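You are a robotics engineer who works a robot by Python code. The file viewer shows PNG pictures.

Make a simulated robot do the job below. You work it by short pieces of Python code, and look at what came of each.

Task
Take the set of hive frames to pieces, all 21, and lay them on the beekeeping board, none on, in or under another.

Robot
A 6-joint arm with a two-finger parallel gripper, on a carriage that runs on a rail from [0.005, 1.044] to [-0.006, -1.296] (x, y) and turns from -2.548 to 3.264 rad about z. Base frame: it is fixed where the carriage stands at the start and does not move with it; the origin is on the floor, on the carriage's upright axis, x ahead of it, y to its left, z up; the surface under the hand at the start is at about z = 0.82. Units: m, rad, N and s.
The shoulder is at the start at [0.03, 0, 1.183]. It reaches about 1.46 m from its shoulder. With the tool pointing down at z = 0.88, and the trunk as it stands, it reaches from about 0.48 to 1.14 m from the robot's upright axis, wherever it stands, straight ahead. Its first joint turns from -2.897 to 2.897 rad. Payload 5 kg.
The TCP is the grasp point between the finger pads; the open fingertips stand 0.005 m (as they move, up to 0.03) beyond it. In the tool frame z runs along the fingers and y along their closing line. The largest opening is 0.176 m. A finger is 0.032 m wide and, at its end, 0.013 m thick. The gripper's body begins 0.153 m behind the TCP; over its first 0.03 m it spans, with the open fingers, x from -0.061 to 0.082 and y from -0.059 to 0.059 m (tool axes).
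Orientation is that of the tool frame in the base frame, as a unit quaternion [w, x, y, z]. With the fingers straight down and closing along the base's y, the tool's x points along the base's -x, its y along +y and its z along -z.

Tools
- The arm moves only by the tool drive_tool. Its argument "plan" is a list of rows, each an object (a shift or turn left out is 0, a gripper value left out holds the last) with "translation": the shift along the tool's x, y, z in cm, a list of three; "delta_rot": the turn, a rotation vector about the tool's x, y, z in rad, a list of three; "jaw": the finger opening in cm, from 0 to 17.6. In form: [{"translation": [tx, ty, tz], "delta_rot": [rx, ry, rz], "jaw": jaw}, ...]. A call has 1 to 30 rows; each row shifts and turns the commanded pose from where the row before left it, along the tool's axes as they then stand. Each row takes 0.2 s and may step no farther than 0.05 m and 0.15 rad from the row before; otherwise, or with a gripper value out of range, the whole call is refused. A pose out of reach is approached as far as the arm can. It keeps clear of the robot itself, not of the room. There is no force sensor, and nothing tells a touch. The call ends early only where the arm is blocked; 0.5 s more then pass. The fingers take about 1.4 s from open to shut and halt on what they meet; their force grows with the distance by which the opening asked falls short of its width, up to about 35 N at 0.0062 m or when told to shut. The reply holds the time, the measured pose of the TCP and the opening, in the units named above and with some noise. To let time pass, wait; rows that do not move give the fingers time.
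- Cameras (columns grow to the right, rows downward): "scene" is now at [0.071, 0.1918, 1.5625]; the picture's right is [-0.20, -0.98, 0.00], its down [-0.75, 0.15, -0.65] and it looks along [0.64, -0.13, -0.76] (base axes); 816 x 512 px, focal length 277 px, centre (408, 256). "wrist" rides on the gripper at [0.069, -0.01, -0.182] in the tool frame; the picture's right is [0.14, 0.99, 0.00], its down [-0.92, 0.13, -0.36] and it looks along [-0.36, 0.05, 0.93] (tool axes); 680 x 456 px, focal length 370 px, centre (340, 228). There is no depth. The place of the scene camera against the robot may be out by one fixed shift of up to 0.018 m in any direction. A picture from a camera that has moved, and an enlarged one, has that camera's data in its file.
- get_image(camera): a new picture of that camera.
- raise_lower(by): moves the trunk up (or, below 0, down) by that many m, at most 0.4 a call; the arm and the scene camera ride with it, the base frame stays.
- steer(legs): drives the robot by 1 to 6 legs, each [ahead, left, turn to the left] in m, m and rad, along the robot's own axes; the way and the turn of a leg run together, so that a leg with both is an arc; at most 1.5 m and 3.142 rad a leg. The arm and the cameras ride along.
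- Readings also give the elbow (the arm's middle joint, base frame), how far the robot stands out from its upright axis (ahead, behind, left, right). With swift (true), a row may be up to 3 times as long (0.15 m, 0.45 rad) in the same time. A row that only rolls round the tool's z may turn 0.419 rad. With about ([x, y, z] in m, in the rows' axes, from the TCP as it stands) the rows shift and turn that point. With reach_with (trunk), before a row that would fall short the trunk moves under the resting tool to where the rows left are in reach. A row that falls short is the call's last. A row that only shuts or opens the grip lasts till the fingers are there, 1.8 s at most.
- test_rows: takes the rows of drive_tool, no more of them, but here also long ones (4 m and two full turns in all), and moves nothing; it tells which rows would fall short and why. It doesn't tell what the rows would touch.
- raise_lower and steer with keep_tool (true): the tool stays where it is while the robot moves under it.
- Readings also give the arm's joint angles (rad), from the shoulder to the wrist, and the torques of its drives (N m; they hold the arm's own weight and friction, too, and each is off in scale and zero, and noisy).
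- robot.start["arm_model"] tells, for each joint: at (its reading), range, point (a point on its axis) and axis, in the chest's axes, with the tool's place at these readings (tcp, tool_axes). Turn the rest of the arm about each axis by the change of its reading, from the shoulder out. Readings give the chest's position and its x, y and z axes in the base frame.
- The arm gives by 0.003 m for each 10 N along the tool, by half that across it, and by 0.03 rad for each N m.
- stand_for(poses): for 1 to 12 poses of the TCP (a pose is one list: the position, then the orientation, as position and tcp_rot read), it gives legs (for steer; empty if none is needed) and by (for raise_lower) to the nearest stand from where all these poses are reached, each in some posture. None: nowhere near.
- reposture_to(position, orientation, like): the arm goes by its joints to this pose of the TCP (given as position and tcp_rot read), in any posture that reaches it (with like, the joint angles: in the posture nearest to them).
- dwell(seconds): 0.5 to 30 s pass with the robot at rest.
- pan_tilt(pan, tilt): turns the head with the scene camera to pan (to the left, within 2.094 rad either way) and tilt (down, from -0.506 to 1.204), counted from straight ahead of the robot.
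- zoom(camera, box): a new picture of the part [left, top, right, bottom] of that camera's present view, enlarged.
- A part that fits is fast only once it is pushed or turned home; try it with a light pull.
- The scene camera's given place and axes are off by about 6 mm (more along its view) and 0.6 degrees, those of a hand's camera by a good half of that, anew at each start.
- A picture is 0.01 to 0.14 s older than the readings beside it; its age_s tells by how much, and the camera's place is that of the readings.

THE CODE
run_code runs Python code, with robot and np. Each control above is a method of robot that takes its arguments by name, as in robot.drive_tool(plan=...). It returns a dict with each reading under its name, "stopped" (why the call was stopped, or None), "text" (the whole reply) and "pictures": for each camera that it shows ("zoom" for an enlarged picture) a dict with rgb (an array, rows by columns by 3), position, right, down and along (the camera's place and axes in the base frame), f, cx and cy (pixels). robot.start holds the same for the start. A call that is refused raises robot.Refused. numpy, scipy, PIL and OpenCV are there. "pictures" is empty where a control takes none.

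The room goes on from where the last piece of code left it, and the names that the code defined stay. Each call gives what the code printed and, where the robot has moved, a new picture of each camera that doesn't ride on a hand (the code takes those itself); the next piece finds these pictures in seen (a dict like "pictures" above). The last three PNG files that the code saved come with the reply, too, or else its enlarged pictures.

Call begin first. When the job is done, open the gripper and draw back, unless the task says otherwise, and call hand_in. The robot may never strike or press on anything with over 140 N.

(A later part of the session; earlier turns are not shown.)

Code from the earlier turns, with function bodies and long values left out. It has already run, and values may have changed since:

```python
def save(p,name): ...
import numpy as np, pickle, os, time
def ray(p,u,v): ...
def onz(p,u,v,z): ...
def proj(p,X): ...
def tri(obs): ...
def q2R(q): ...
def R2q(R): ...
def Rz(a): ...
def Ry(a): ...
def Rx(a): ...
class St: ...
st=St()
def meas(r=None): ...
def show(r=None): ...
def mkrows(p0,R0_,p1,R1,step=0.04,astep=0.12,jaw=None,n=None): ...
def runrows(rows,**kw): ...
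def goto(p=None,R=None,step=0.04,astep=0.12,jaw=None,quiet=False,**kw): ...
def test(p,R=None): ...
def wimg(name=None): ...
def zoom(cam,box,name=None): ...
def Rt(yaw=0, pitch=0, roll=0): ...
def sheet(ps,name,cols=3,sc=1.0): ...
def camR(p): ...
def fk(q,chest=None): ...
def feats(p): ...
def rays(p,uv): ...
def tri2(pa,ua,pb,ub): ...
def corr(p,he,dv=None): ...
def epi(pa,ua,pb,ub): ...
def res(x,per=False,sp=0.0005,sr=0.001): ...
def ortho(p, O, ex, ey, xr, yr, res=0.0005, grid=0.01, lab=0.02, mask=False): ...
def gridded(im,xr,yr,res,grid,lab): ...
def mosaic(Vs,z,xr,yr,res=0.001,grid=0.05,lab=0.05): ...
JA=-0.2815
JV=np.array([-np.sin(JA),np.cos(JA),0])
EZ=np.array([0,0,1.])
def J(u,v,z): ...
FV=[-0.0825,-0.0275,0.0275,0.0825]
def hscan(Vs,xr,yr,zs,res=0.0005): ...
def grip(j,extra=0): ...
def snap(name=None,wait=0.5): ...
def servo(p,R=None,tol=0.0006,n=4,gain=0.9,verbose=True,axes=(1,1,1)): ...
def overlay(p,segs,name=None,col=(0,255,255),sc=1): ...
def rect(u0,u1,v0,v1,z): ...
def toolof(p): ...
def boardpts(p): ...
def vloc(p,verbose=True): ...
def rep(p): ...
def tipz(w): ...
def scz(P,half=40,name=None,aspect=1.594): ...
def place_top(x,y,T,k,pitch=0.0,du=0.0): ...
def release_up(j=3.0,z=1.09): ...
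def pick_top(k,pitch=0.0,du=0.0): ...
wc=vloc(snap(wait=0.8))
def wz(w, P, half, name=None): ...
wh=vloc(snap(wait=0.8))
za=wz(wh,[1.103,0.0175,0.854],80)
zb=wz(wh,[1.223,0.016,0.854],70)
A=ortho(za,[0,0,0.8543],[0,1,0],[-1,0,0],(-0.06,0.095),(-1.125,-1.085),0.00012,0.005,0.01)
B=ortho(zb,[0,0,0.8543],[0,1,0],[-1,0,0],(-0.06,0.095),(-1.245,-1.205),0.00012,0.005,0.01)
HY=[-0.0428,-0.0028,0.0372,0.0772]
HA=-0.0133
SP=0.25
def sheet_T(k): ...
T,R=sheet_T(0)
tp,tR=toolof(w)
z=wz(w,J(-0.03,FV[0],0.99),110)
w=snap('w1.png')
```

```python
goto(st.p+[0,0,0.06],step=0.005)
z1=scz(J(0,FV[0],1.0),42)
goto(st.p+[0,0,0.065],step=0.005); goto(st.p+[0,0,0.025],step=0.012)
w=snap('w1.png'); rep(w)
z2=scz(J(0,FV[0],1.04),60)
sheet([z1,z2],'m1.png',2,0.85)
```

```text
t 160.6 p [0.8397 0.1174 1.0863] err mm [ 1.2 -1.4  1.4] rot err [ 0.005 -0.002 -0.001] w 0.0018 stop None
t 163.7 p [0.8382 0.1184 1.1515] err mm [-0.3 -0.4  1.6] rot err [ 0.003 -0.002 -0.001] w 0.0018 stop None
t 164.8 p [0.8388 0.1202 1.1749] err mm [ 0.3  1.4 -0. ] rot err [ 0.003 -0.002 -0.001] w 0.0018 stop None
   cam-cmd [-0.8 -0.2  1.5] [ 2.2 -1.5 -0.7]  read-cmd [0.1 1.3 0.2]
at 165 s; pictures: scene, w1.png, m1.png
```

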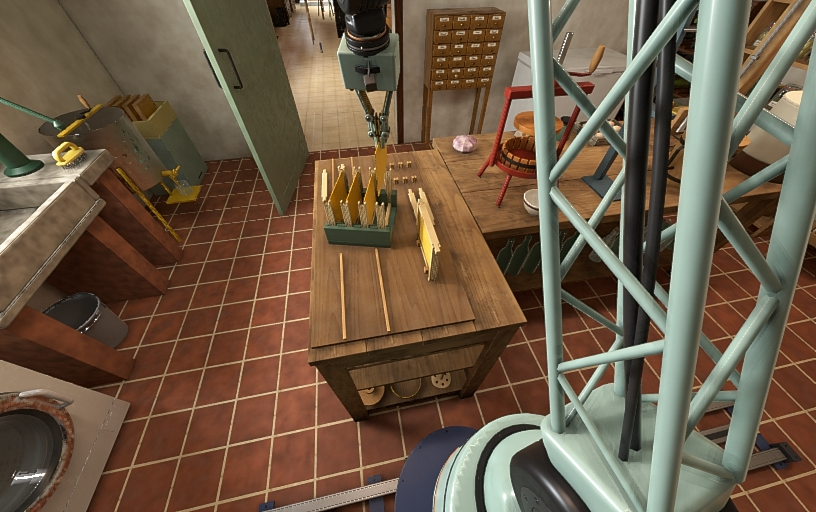

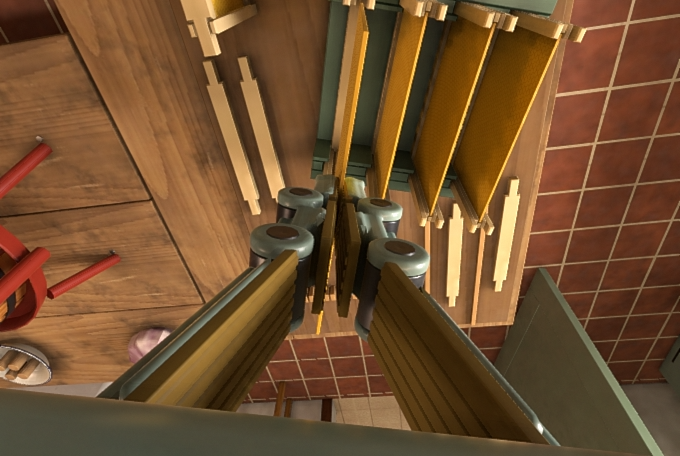

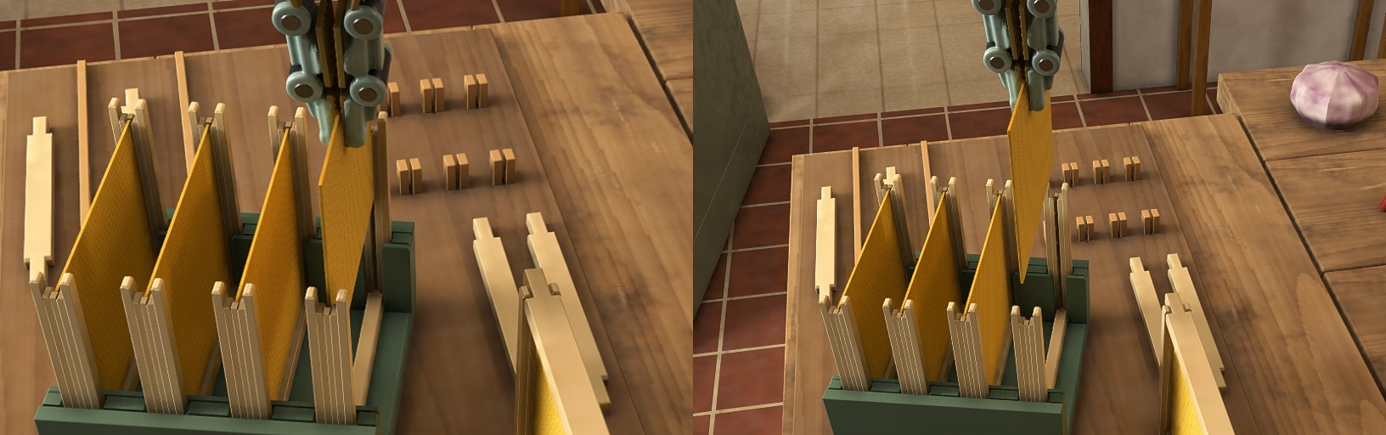

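```python
ortho(z2,J(-0.093,FV[0],0),-JV,EZ,(-0.06,0.06),(0.98,1.2),0.0004).save('m2.png')
Toff=T-J(0,FV[0],0.996)   # TCP relative to the middle of the sheet's top edge
SH=0.126
def hold_pose(k,zb,dx=0.0):
    P=np.array([1.162+dx,HY[k]+HA*(0.06+dx),zb+SH])+Rz(HA-JA)@Toff
    return P,Rt(HA,SP)
P,R=hold_pose(0,0.875,0.015)
print(test([P[0],P[1],st.p[2]],R),test(P,R))
goto([P[0]-0.04,P[1],st.p[2]],R,step=0.03); goto(P+[0,0,0.05],step=0.025); goto(P,step=0.01)
w=vloc(snap('w1.png',wait=0.8)); rep(w)
z=wz(w,[1.15,HY[0]+0.01,0.854],90,'z1.png')
```

```text
every row is in reach every row is in reach
t 168.1 p [ 1.1294 -0.0423  1.176 ] err mm [-1.   1.4  1.1] rot err [ 0.006  0.007 -0.   ] w 0.0018 stop None
t 169.9 p [ 1.1697 -0.0451  1.0547] err mm [-0.7 -1.4 -0.2] rot err [-0.002 -0.003 -0.001] w 0.0018 stop None
t 171.4 p [ 1.1681 -0.0432  1.0048] err mm [-2.3  0.5 -0.1] rot err [-0.002 -0.001 -0.001] w 0.0018 stop None
   vloc n 257 [-0.1  0.   0.  -0.2 -1.8  0.5] med 0.46
   cam-cmd [-1.1 -0.8 -0.2] [-1.5 -0.2 -1.2]  read-cmd [-2.2  0.5 -0.2]
at 172 s; pictures: scene, m2.png, w1.png, z1.png
```

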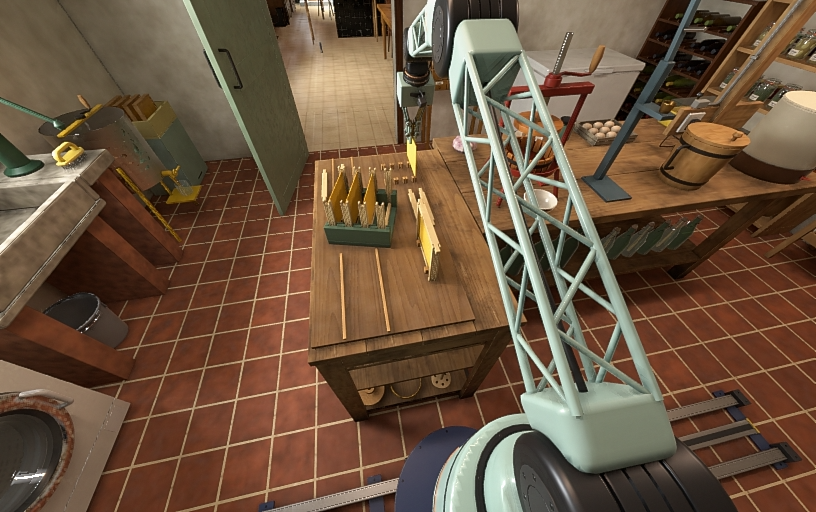

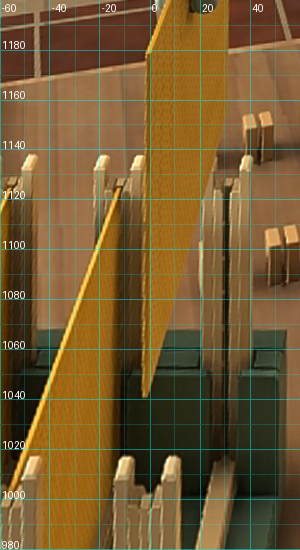

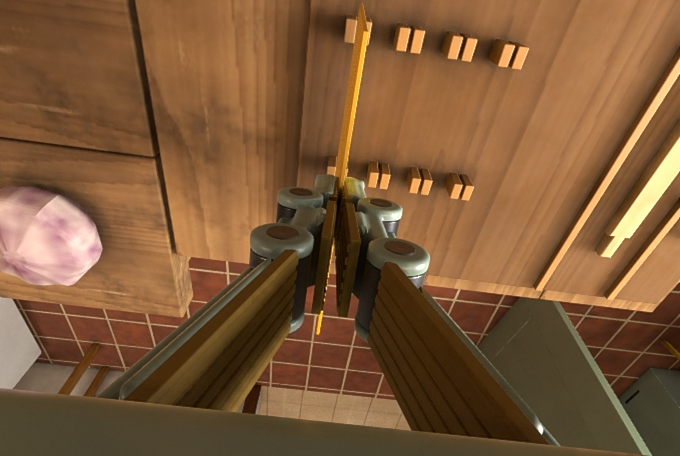

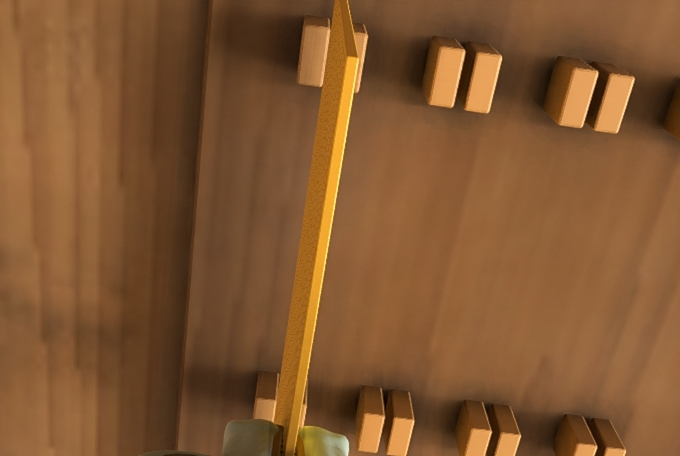

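```python
SH=0.136
def slotview(k,name='m1.png',vl=True):
    w=snap(wait=0.6)
    if vl: w=vloc(w,False)
    ims=[];zz=[]
    for x,y in ((1.102,HY[k]),(1.222,HY[k]-0.0016)):
        z=wz(w,[x,y,0.8543],38); zz.append(z)
        ims.append(ortho(z,[x,y,0.8543],[0,1,0],[-1,0,0],(-0.015,0.015),(-0.016,0.02),0.00006,0.001,0.005))
    sheet(ims,name,2); return w,zz
P,R=hold_pose(0,0.8575,0.015)
goto(P,step=0.003)
w,zz=slotview(0); rep(w)
```

```text
t 173.1 p [ 1.1706 -0.0449  0.9986] err mm [ 0.2 -1.2  1.2] rot err [-0.002 -0.001 -0.001] w 0.0018 stop None
   cam-cmd [ 0.  -1.   0.2] [-1.4 -0.4 -1. ]  read-cmd [ 0.3 -1.2  1.2]
at 174 s; pictures: scene, m1.png
```

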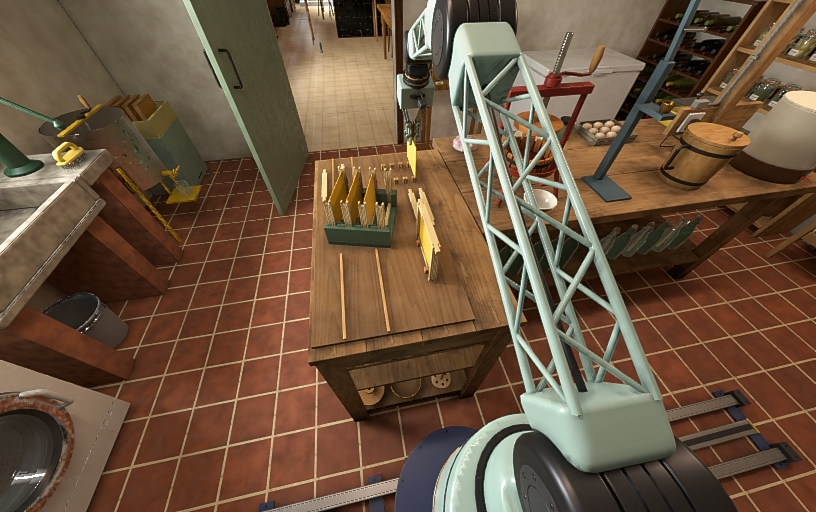

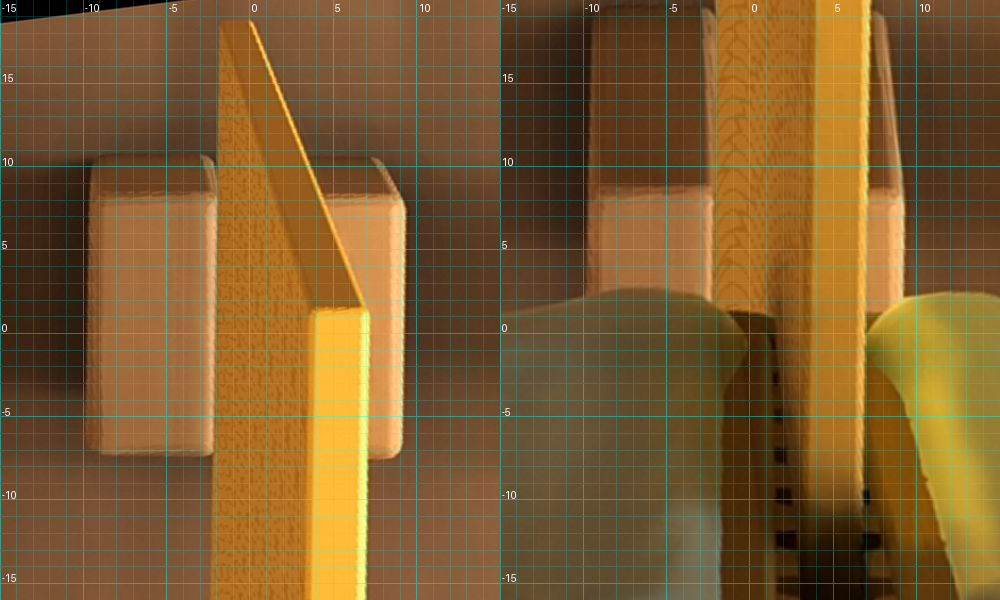

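```python
def slotmeas(k,zz):
    out=[]
    for z,(x,y) in zip(zz,((1.102,HY[k]),(1.222,HY[k]-0.0016))):
        im=ortho(z,[x,y,0.8543],[0,1,0],[-1,0,0],(-0.015,0.015),(0.0038,0.0065),0.00005,grid=0)
        a=np.array(im).astype(float).mean(0); s=(np.arange(len(a))+0.5)*0.05-15
        from scipy.ndimage import gaussian_filter1d as gf
        lum=gf(a.sum(1),2,order=1)
        iR=np.argmin(np.where((s>7.9)&(s<13),lum,9e9))
        yel=gf((a[:,1]-a[:,2])/(a.sum(1)+30),2)
        lo=np.median(yel[(s>-8)&(s<-5)]); hi=np.median(yel[(s>1.5)&(s<2.5)])
        i=np.argmin(abs(s-2.0))
        while yel[i]>(lo+hi)/2 and i>0: i-=1
        out.append((s[i]+0.025+1.0+0.05)-(s[iR]-9.5))
    return np.array(out)
print(slotmeas(0,zz))
goto(st.p+[0,0.0009,0]); w,zz=slotview(0); print(slotmeas(0,zz))
```

```text
[-0.725 -0.925]
t 174.0 p [ 1.1707 -0.0449  0.9986] err mm [ 0.3 -2.1  1.2] rot err [-0.002 -0.001 -0.001] w 0.0018 stop None
[-0.075 -0.425]
at 175 s; pictures: scene, m1.png
```

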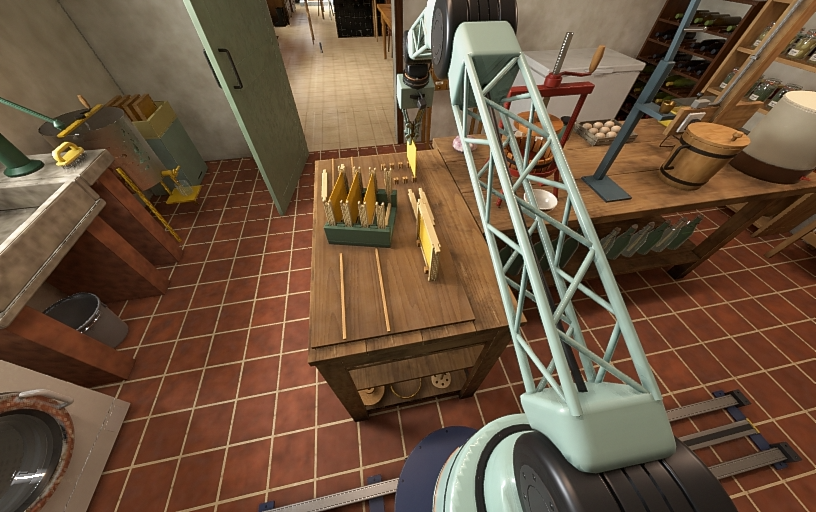

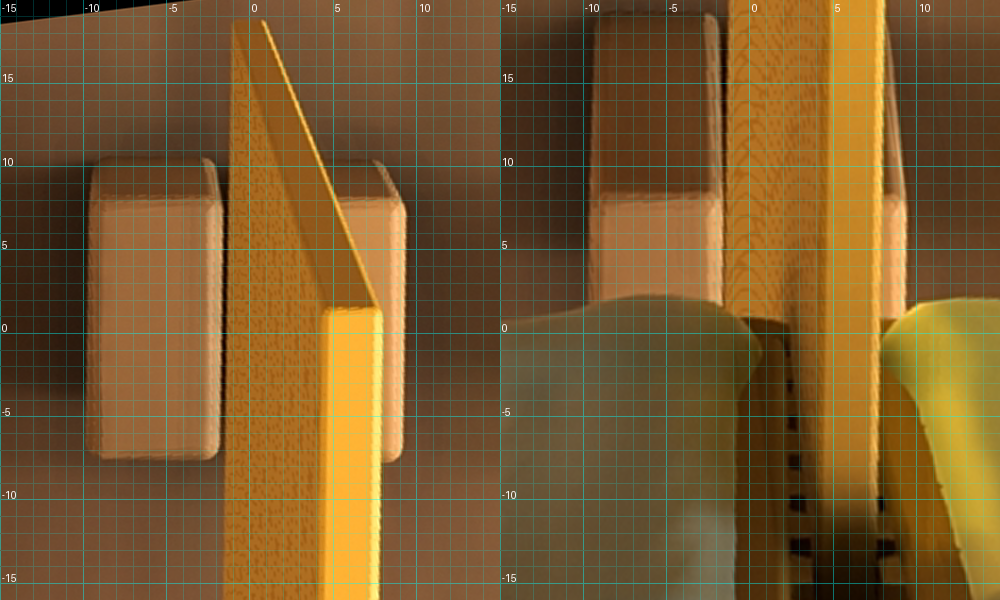

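```python
print(st.last['joint torques'])
goto(st.p+[0,0.00015,-0.007],step=0.001); print(st.last['joint torques'])
w,zz=slotview(0); print(slotmeas(0,zz)); rep(w)
scz([1.15,HY[0],0.88],42,'z2.png')
```

```text
[2.27, -79.69, 0.27, -23.38, -0.37, -0.07, 0.12]
t 176.4 p [ 1.1698 -0.0426  0.9929] err mm [-0.6  0.1  2.5] rot err [-0.002 -0.001 -0.001] w 0.0018 stop None
[2.23, -79.6, 0.56, -24.2, -0.37, 0.06, 0.09]
[-0.175 -1.725]
   cam-cmd [ 0.  -1.2  1.7] [-2.6  1.3 -1.7]  read-cmd [-0.7 -0.   2.4]
at 177 s; pictures: scene, m1.png, z2.png
```

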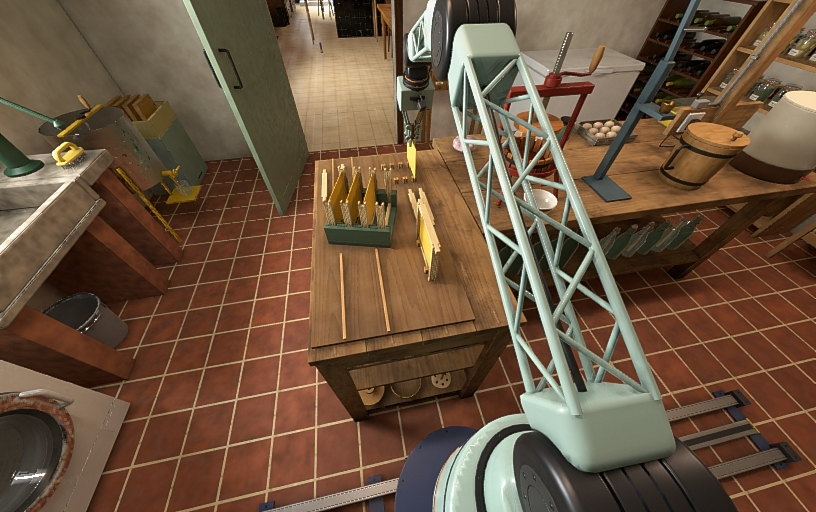

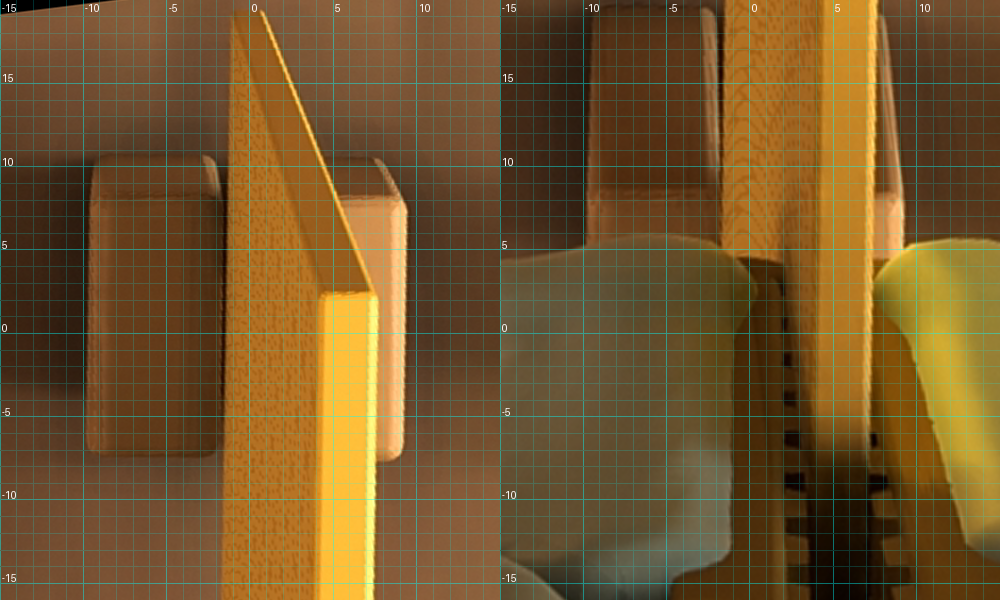

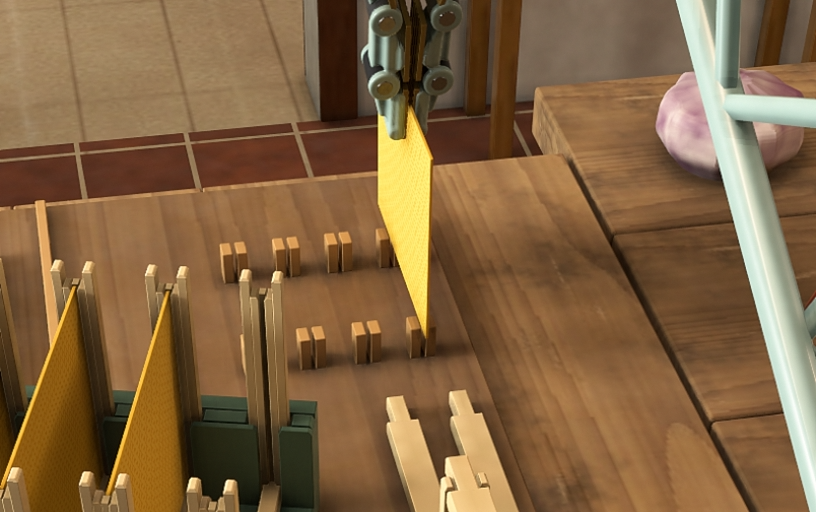

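```python
def tq(n=3):
    a=[st.last['joint torques']]+[robot.dwell(seconds=0.5)['joint torques'] for _ in range(n-1)]
    return np.round(np.mean(a,0),2)
for dz in (0.008,0.009,0.002,0.002,0.002):
    goto(st.p+[0,0,-dz],step=0.002); print(round(st.p[2]-Toff[2]-SH,4),tq())
w,zz=slotview(0); rep(w)
scz([1.15,HY[0],0.88],42,'z2.png')
```

```text
t 178.2 p [ 1.1709 -0.0434  0.9841] err mm [ 0.5 -0.7  1.7] rot err [-0.002 -0.001 -0.001] w 0.0018 stop None
0.8425 [  2.25 -80.12   0.23 -23.66  -0.37  -0.08   0.09]
t 180.4 p [ 1.1704 -0.0435  0.9754] err mm [ 0.  -0.8  2. ] rot err [-0.002 -0.001 -0.001] w 0.0018 stop None
0.8335 [  2.32 -80.17   0.27 -23.52  -0.39  -0.02   0.13]
t 181.8 p [ 1.17   -0.0446  0.9728] err mm [-0.4 -1.9  1.4] rot err [-0.002 -0.001 -0.001] w 0.0018 stop None
0.8315 [  2.54 -80.26   0.48 -23.72  -0.4    0.05   0.14]
t 183.4 p [ 1.1708 -0.0438  0.9723] err mm [ 0.4 -1.1  2.9] rot err [-0.002 -0.001 -0.001] w 0.0018 stop None
0.8295 [  2.25 -79.81   0.26 -23.47  -0.43  -0.07   0.13]
t 185.0 p [ 1.1713 -0.0442  0.972 ] err mm [ 0.9 -1.5  4.6] rot err [-0.002 -0.001 -0.001] w 0.0018 stop None
0.8275 [  2.5  -79.75   0.29 -23.61  -0.36  -0.04   0.08]
   cam-cmd [ 0.6 -1.3  1.9] [-1.3  0.4 -1.5]  read-cmd [ 1.  -1.6  4.3]
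at 187 s; pictures: scene, m1.png, z2.png
```

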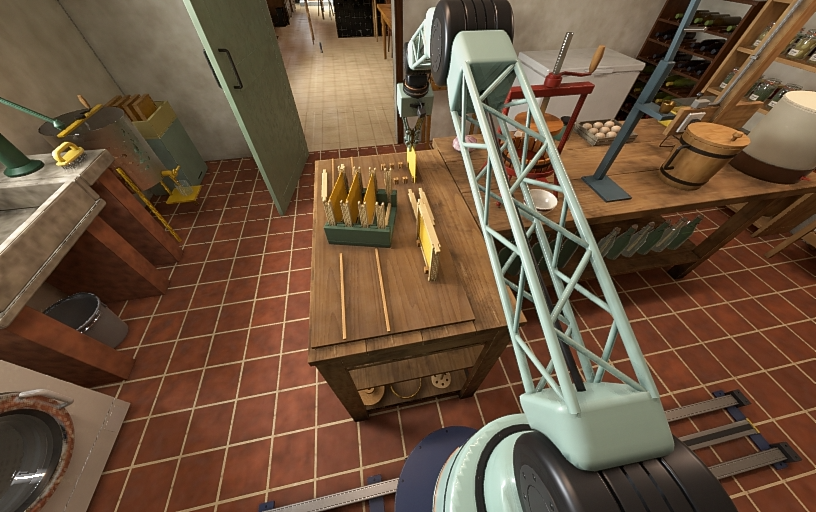

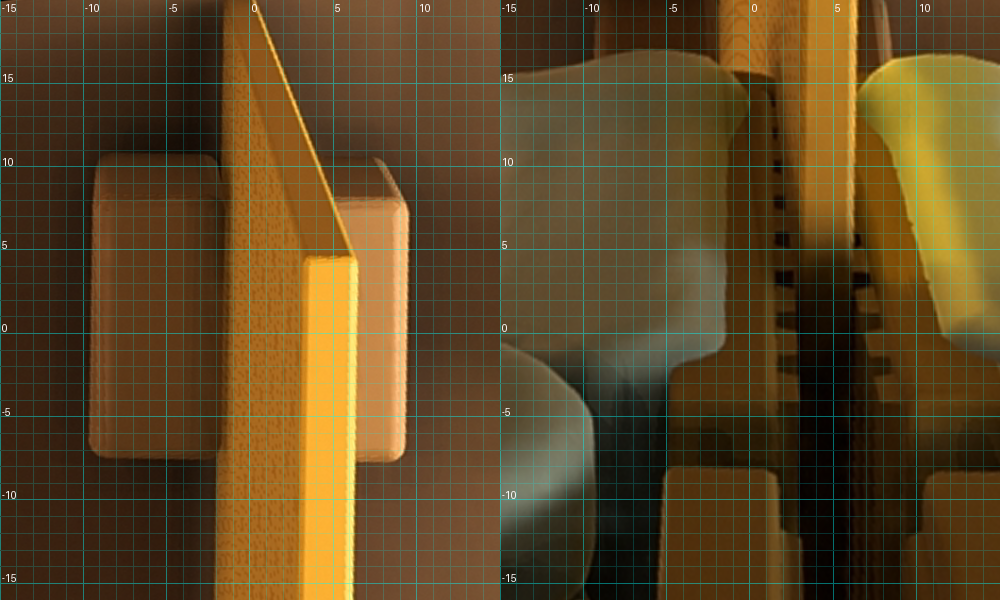

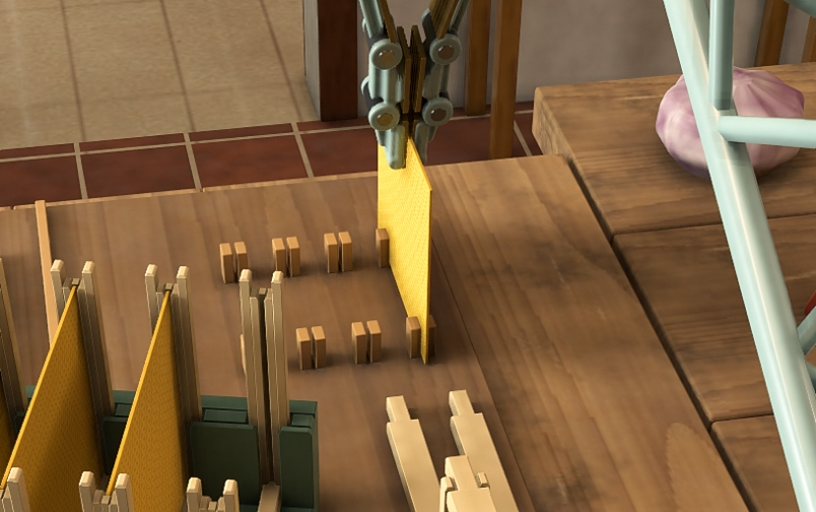

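```python
goto(st.p+[0,0,-0.002],step=0.002); print(tq())
grip(2.0); w1=snap(); goto(st.p+[0,0,0.04],step=0.008); goto([st.p[0]-0.03,st.p[1],1.10],step=0.03)
w2=snap(); sheet([w1,w2],'m1.png',2)
scz([1.15,HY[0],0.88],42,'z2.png')
```

```text
t 187.2 p [ 1.1694 -0.043   0.9692] err mm [-1.  -0.3  3.8] rot err [-0.002 -0.001 -0.001] w 0.0018 stop None
[  1.99 -77.42   0.23 -22.46  -0.42  -0.06   0.14]
t 190.9 p [ 1.1718 -0.0442  1.0067] err mm [ 1.4 -1.5  1.3] rot err [-0.002 -0.001 -0.001] w 0.02 stop None
t 192.1 p [ 1.1411 -0.0428  1.1015] err mm [ 0.7 -0.1  1.5] rot err [-0.002 -0.003 -0.001] w 0.02 stop None
at 193 s; pictures: scene, m1.png, z2.png
```

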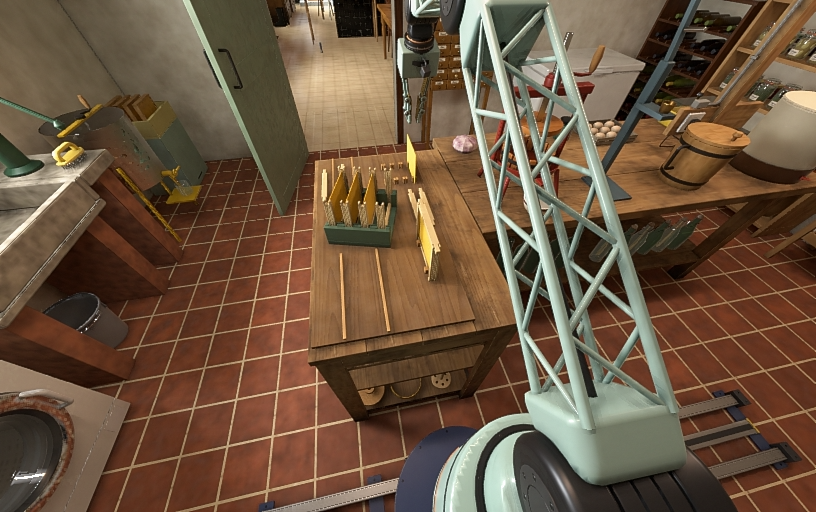

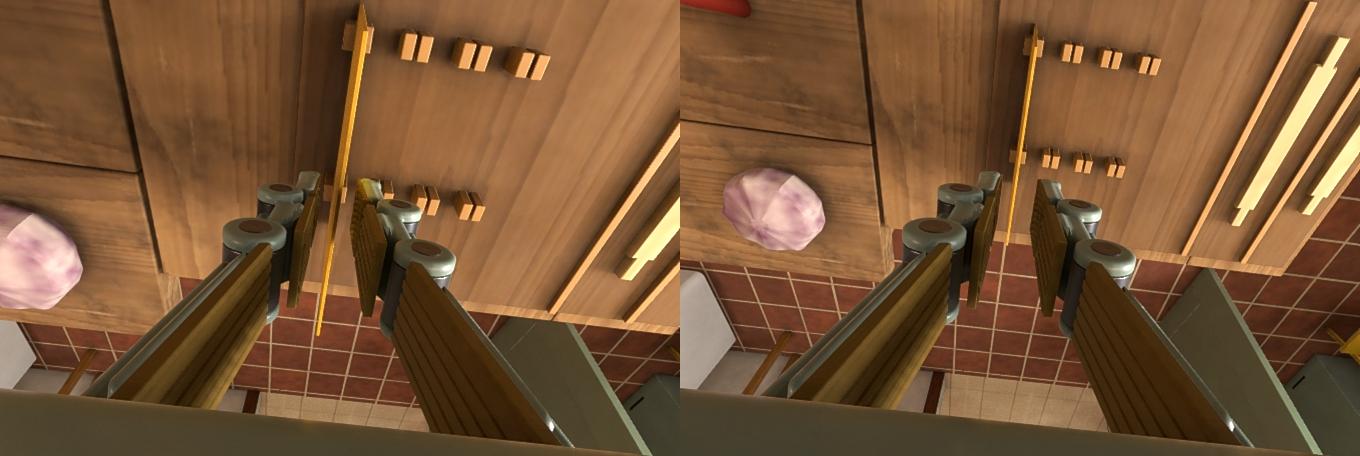

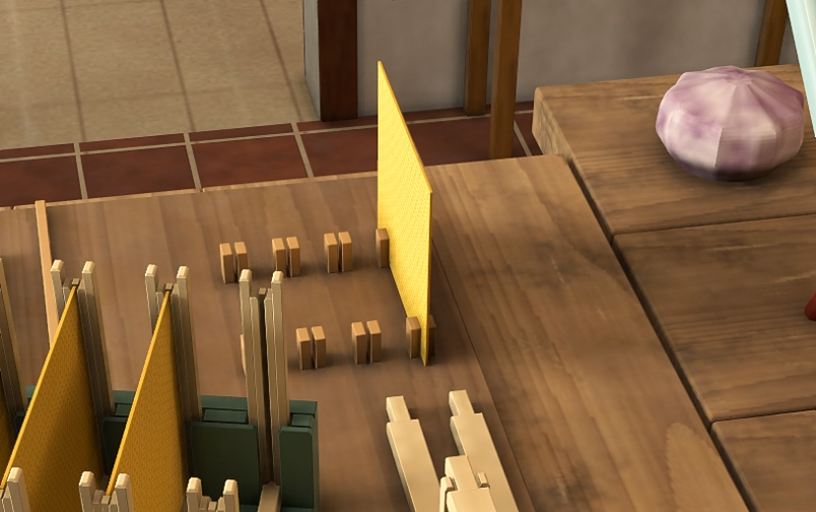

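```python
def sheet_approach(k):
    T,R=sheet_T(k)
    goto([T[0],T[1],1.09],R,jaw=2.0,quiet=True); goto(T+[0,0,0.035],step=0.015,quiet=True); goto(T,step=0.008)
    return T
def sheet_align(k,name='z1.png'):
    w=snap(); tp,tR=toolof(w)
    # sheet's top edge in the tool frame, from the picture alone
    z=dict(zoom('wrist',[200,20,498,220]))
    for kk in ('position','right','down','along'): z[kk]=w[kk]
    ey=tR[:,1]; ex=np.cross(ey,EZ); ex/=np.linalg.norm(ex)
    O=tp+tR[:,2]*((0.996-tp[2])/tR[2,2])
    I=ortho(z,O,ey,-ex,(-0.015,0.015),(0.0,0.08),0.0001,0.001,0.005)
    a=np.array(ortho(z,O,ey,-ex,(-0.006,0.006),(0.025,0.075),0.0001,grid=0)).astype(float)
    from scipy.ndimage import gaussian_filter1d as gf
    s=(np.arange(a.shape[1])+0.5)*0.1-6; pts=[]
    for r0 in range(0,500,50):
        g=gf(a[r0:r0+50,:,0].mean(0),1.5,order=1); pts.append((75-(r0+25)*0.1,s[np.argmin(g)]-1.0))
    pts=np.array(pts); c=np.polyfit(pts[:,0],pts[:,1],1); print('sheet centre at the fingers mm %.2f, slope %.4f'%(c[1],c[0]),np.round(pts[:,1],1))
    I.save(name); return c
T=sheet_approach(1); c=sheet_align(1)
```

```text
t 198.4 p [0.854 0.172 1.002] err mm [-0.  -0.4  2.1] rot err [-0.    -0.003  0.004] w 0.02 stop None
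sheet centre at the fingers mm -0.71, slope 0.0061 [-0.2 -0.3 -0.3 -0.3 -0.3 -0.4 -0.4 -0.4 -0.5 -0.5]
at 199 s; pictures: scene, z1.png
```

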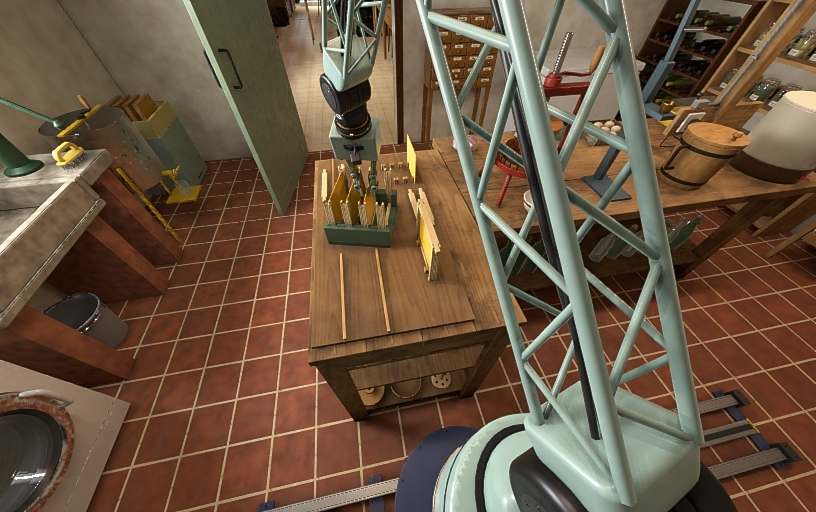

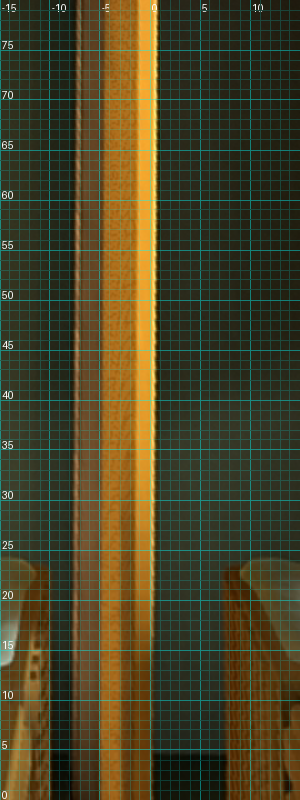

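```python
def sheet_pull(k,c):
    goto(st.p+JV*(c[1]+0.5)/1000,Rz(-c[0]*0.6)@st.R,quiet=True)
    grip(0.8); grip(0); print('grip',st.last['width']); assert 0.0005<st.last['width']<0.004
    goto(st.p+[0,0,0.009],step=0.002,quiet=True); goto(st.p+[0,0,0.141],step=0.005,quiet=True); goto(st.p+[0,0,0.03],step=0.012)
    return scz(J(0,FV[k],1.04),60)
def sheet_carry(k):
    P,R=hold_pose(k,0.8575,0.015)
    goto([P[0]-0.04,P[1],st.p[2]],R,step=0.03,quiet=True); goto(P+[0,0,0.05],step=0.025,quiet=True); goto(P+[0,0,0.01],step=0.01,quiet=True); goto(P,step=0.003)
def slot_servo(k):
    for i in range(5):
        w,zz=slotview(k); e=slotmeas(k,zz); print('slot err',e)
        if np.abs(e).max()<0.27 or np.abs(e).max()>3.6: return e
        dyaw=-(e[1]-e[0])/120 if abs(e[1]-e[0])>0.3 else 0
        eat=e[0]+(e[1]-e[0])*(st.p[0]-1.102)/0.12 if dyaw else e.mean()
        goto(st.p+[0,-eat/1000,0],Rz(dyaw*0.8)@st.R,quiet=True)
    w,zz=slotview(k); e=slotmeas(k,zz); print('slot err',e); return e
z=sheet_pull(1,c); save(z,'z1.png')
sheet_carry(1); e=slot_servo(1)
```

```text
grip 0.0019
t 208.8 p [0.855  0.1712 1.1828] err mm [ 1.1 -1.   2.9] rot err [ 0.003 -0.004  0.   ] w 0.0019 stop None
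t 215.7 p [ 1.1713 -0.0054  0.9994] err mm [ 0.9 -1.7  2. ] rot err [ 0.002 -0.005 -0.003] w 0.0019 stop None
slot err [-0.375 -0.875]
slot err [-0.225  0.425]
slot err [0.575 0.075]
slot err [-0.225  0.425]
slot err [-0.425 -0.925]
slot err [-0.375  0.375]
at 222 s; pictures: scene, z1.png, m1.png
```

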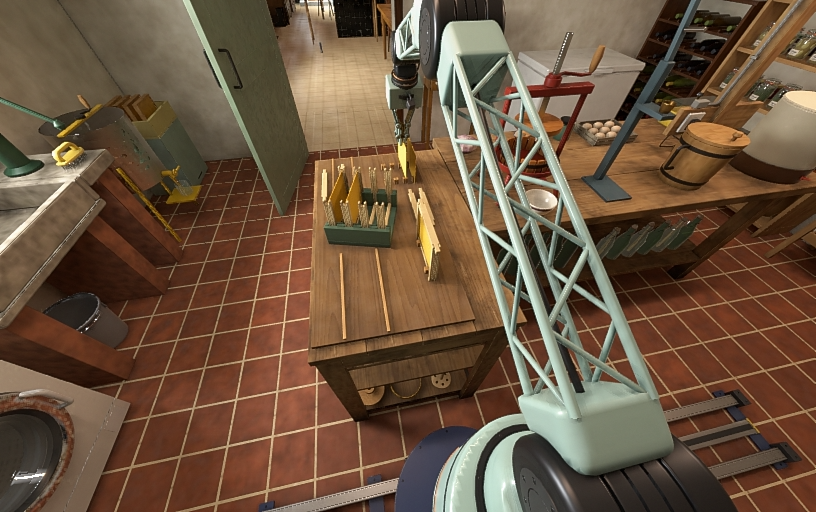

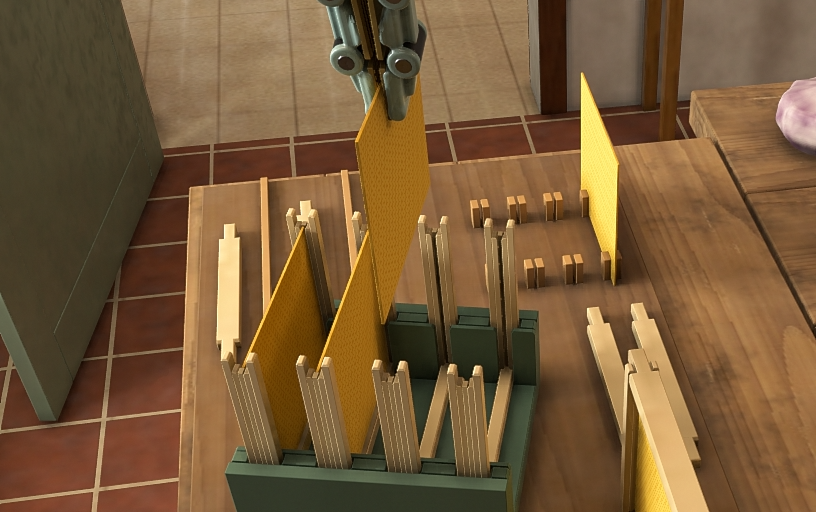

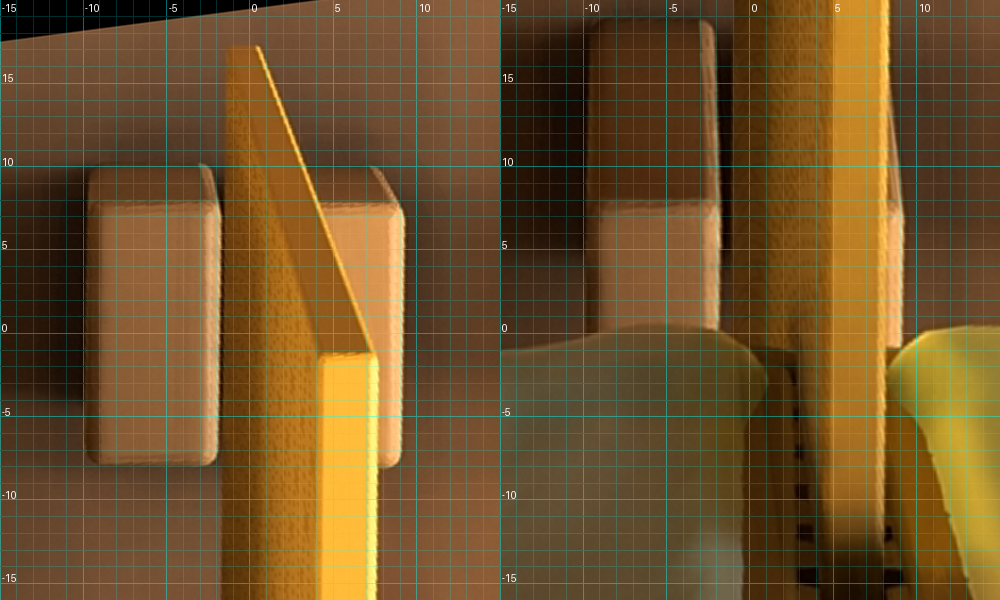

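```python
def slot_servo(k,n=6,tol=0.3):
    for i in range(n):
        w,zz=slotview(k); e=slotmeas(k,zz); print('slot err',e)
        if np.abs(e).max()<tol or np.abs(e).max()>3.6 or i==n-1: return e
        d=e[1]-e[0]
        dyaw=-d/120*0.3 if abs(d)>0.4 else 0
        goto(st.p+[0,-e.mean()/1000*0.8,0],Rz(dyaw)@st.R,quiet=True)
e=slot_servo(1)
```

```text
slot err [-0.325  0.375]
slot err [-0.375  0.375]
slot err [0.625 0.125]
slot err [0.625 0.125]
slot err [ 0.475 -0.275]
slot err [-1.225 -0.675]
at 228 s; pictures: scene, m1.png
```

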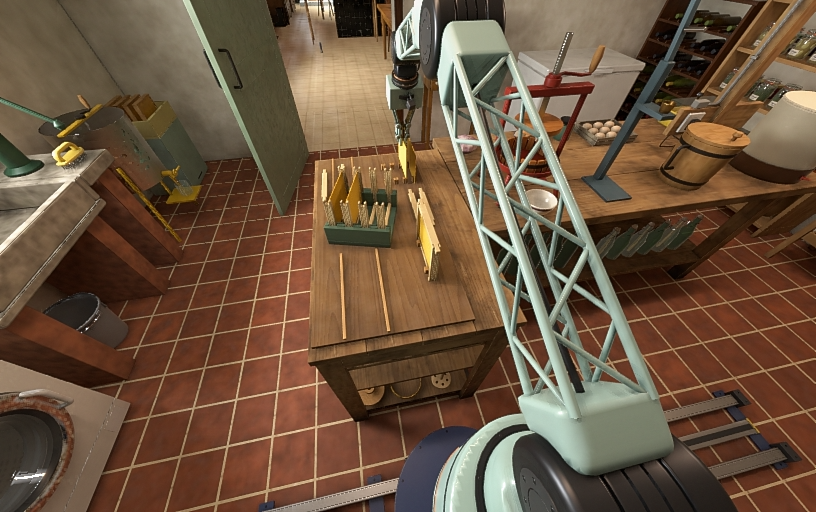

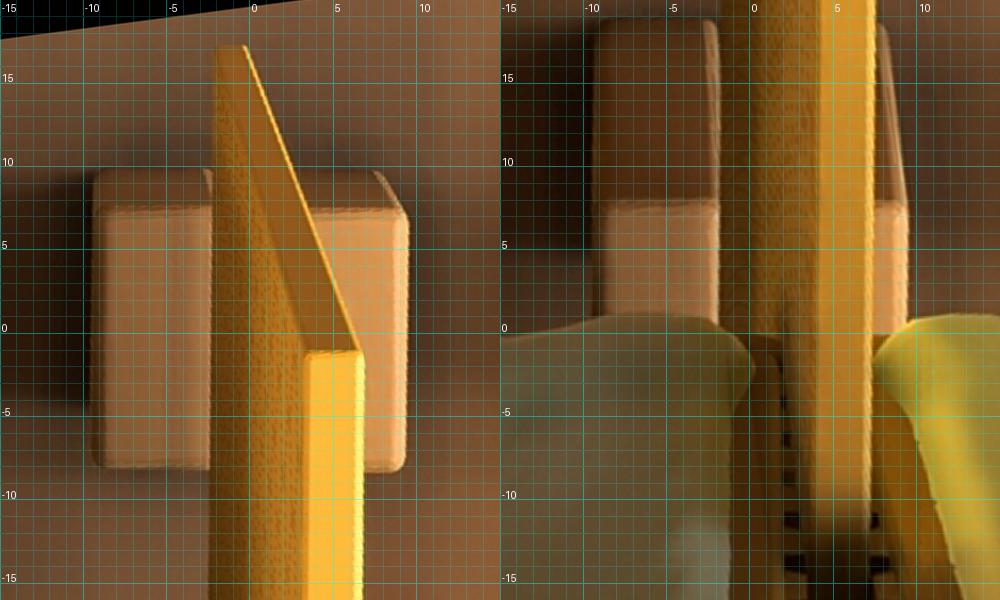

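```python
def slot_y(k,n=5,tol=0.4,e=None):
    for i in range(n):
        if e is None or i>0: w,zz=slotview(k); e=slotmeas(k,zz); print('slot err',e)
        if np.abs(e).max()<tol or np.abs(e).max()>3.6 or i==n-1 or abs(e.mean())<0.1: return e
        goto(st.p+[0,-e.mean()/1000*0.85,0],quiet=True)
e=slot_y(1,e=e)
```

```text
slot err [-0.375  0.175]
at 229 s; pictures: scene, m1.png
```

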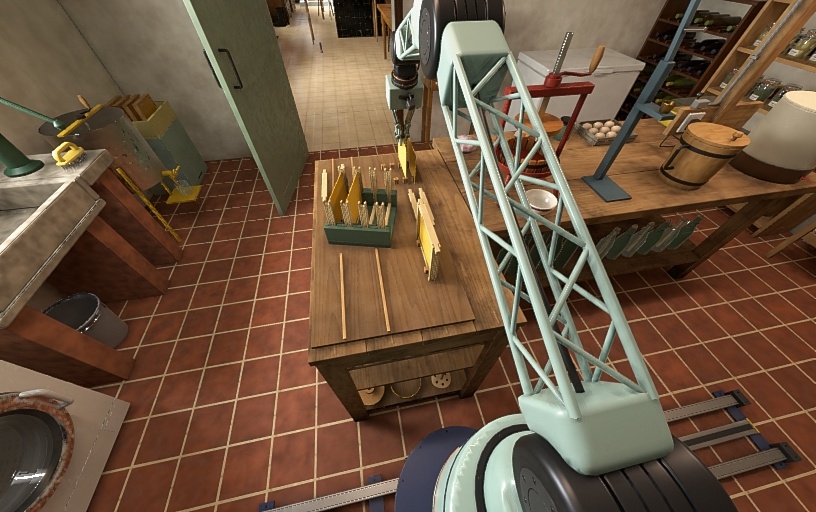

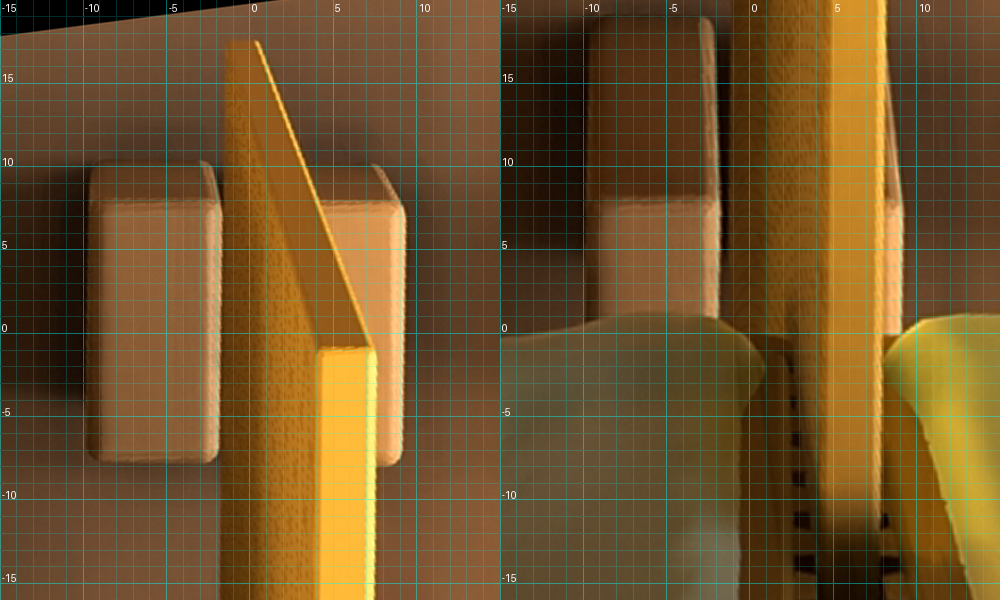

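```python
def zb(): return st.p[2]-Toff[2]-SH
def sheet_insert(k,dy=0.0):
    t0=tq(3)[1]
    goto(st.p+[0,dy,0.8500-zb()],step=0.001,quiet=True); print(round(zb(),4),tq(2)[1]-t0)
    for z in (0.8475,0.845,0.840):
        goto(st.p+[0,0,z-zb()],step=0.0015,quiet=True); d=tq(2)[1]-t0; print(round(zb(),4),round(d,2))
        if d>2.5: print('landed on a block'); return False
    goto(st.p+[0,0,0.8265-zb()],step=0.002,quiet=True); print(round(zb(),4),round(tq(2)[1]-t0,2))
    return True
ok=sheet_insert(1,0.0002)
w,zz=slotview(1); scz([1.15,HY[1],0.88],42,'z2.png')
```

```text
0.85 4.719999999999999
0.8475 8.27
landed on a block
at 233 s; pictures: scene, m1.png, z2.png
```

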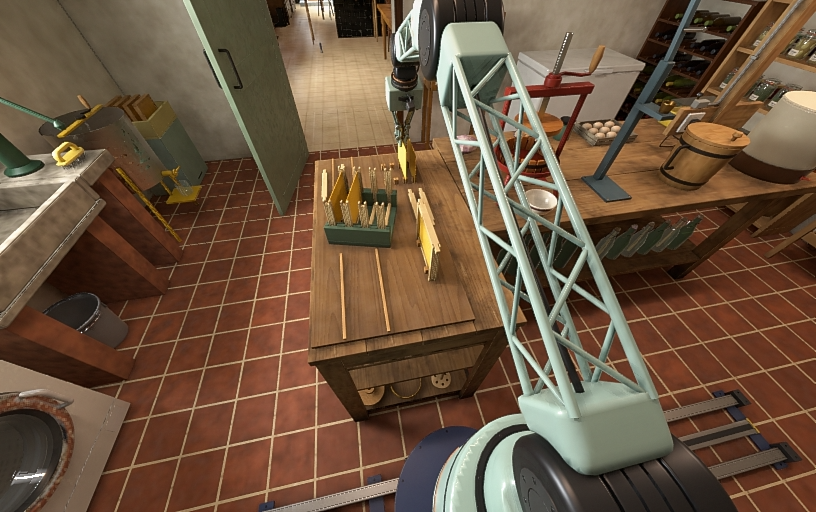

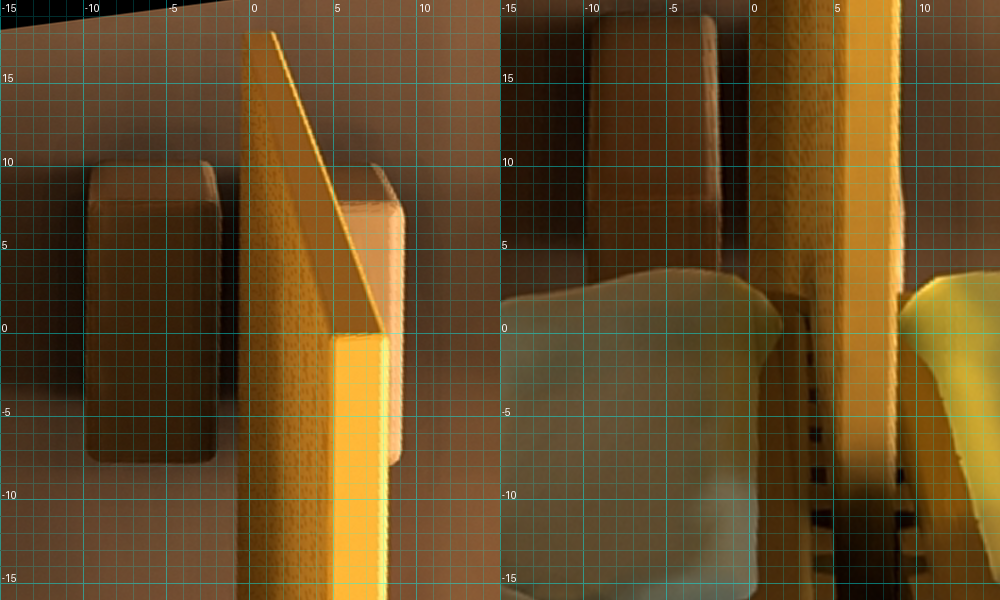

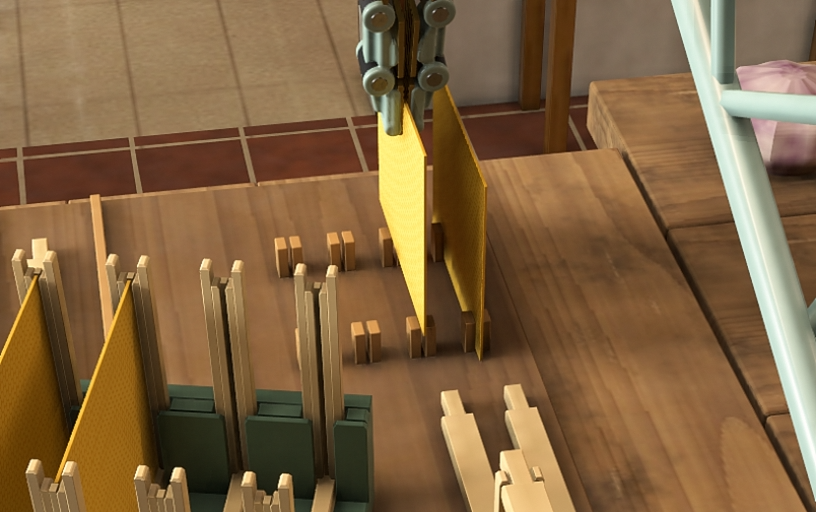

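```python
goto(st.p+[0,0,0.8515-zb()],step=0.002,quiet=True); print(tq(2))
goto(st.p+[0,-0.0012,0],step=0.0003,quiet=True); print(tq(2))
w,zz=slotview(1); print(slotmeas(1,zz))
```

```text
[  2.42 -77.22   0.34 -22.46  -0.4    0.4    0.15]
[  2.5  -76.42   0.35 -22.11  -0.62   0.52   0.1 ]
[0.775 1.325]
at 237 s; pictures: scene, m1.png
```

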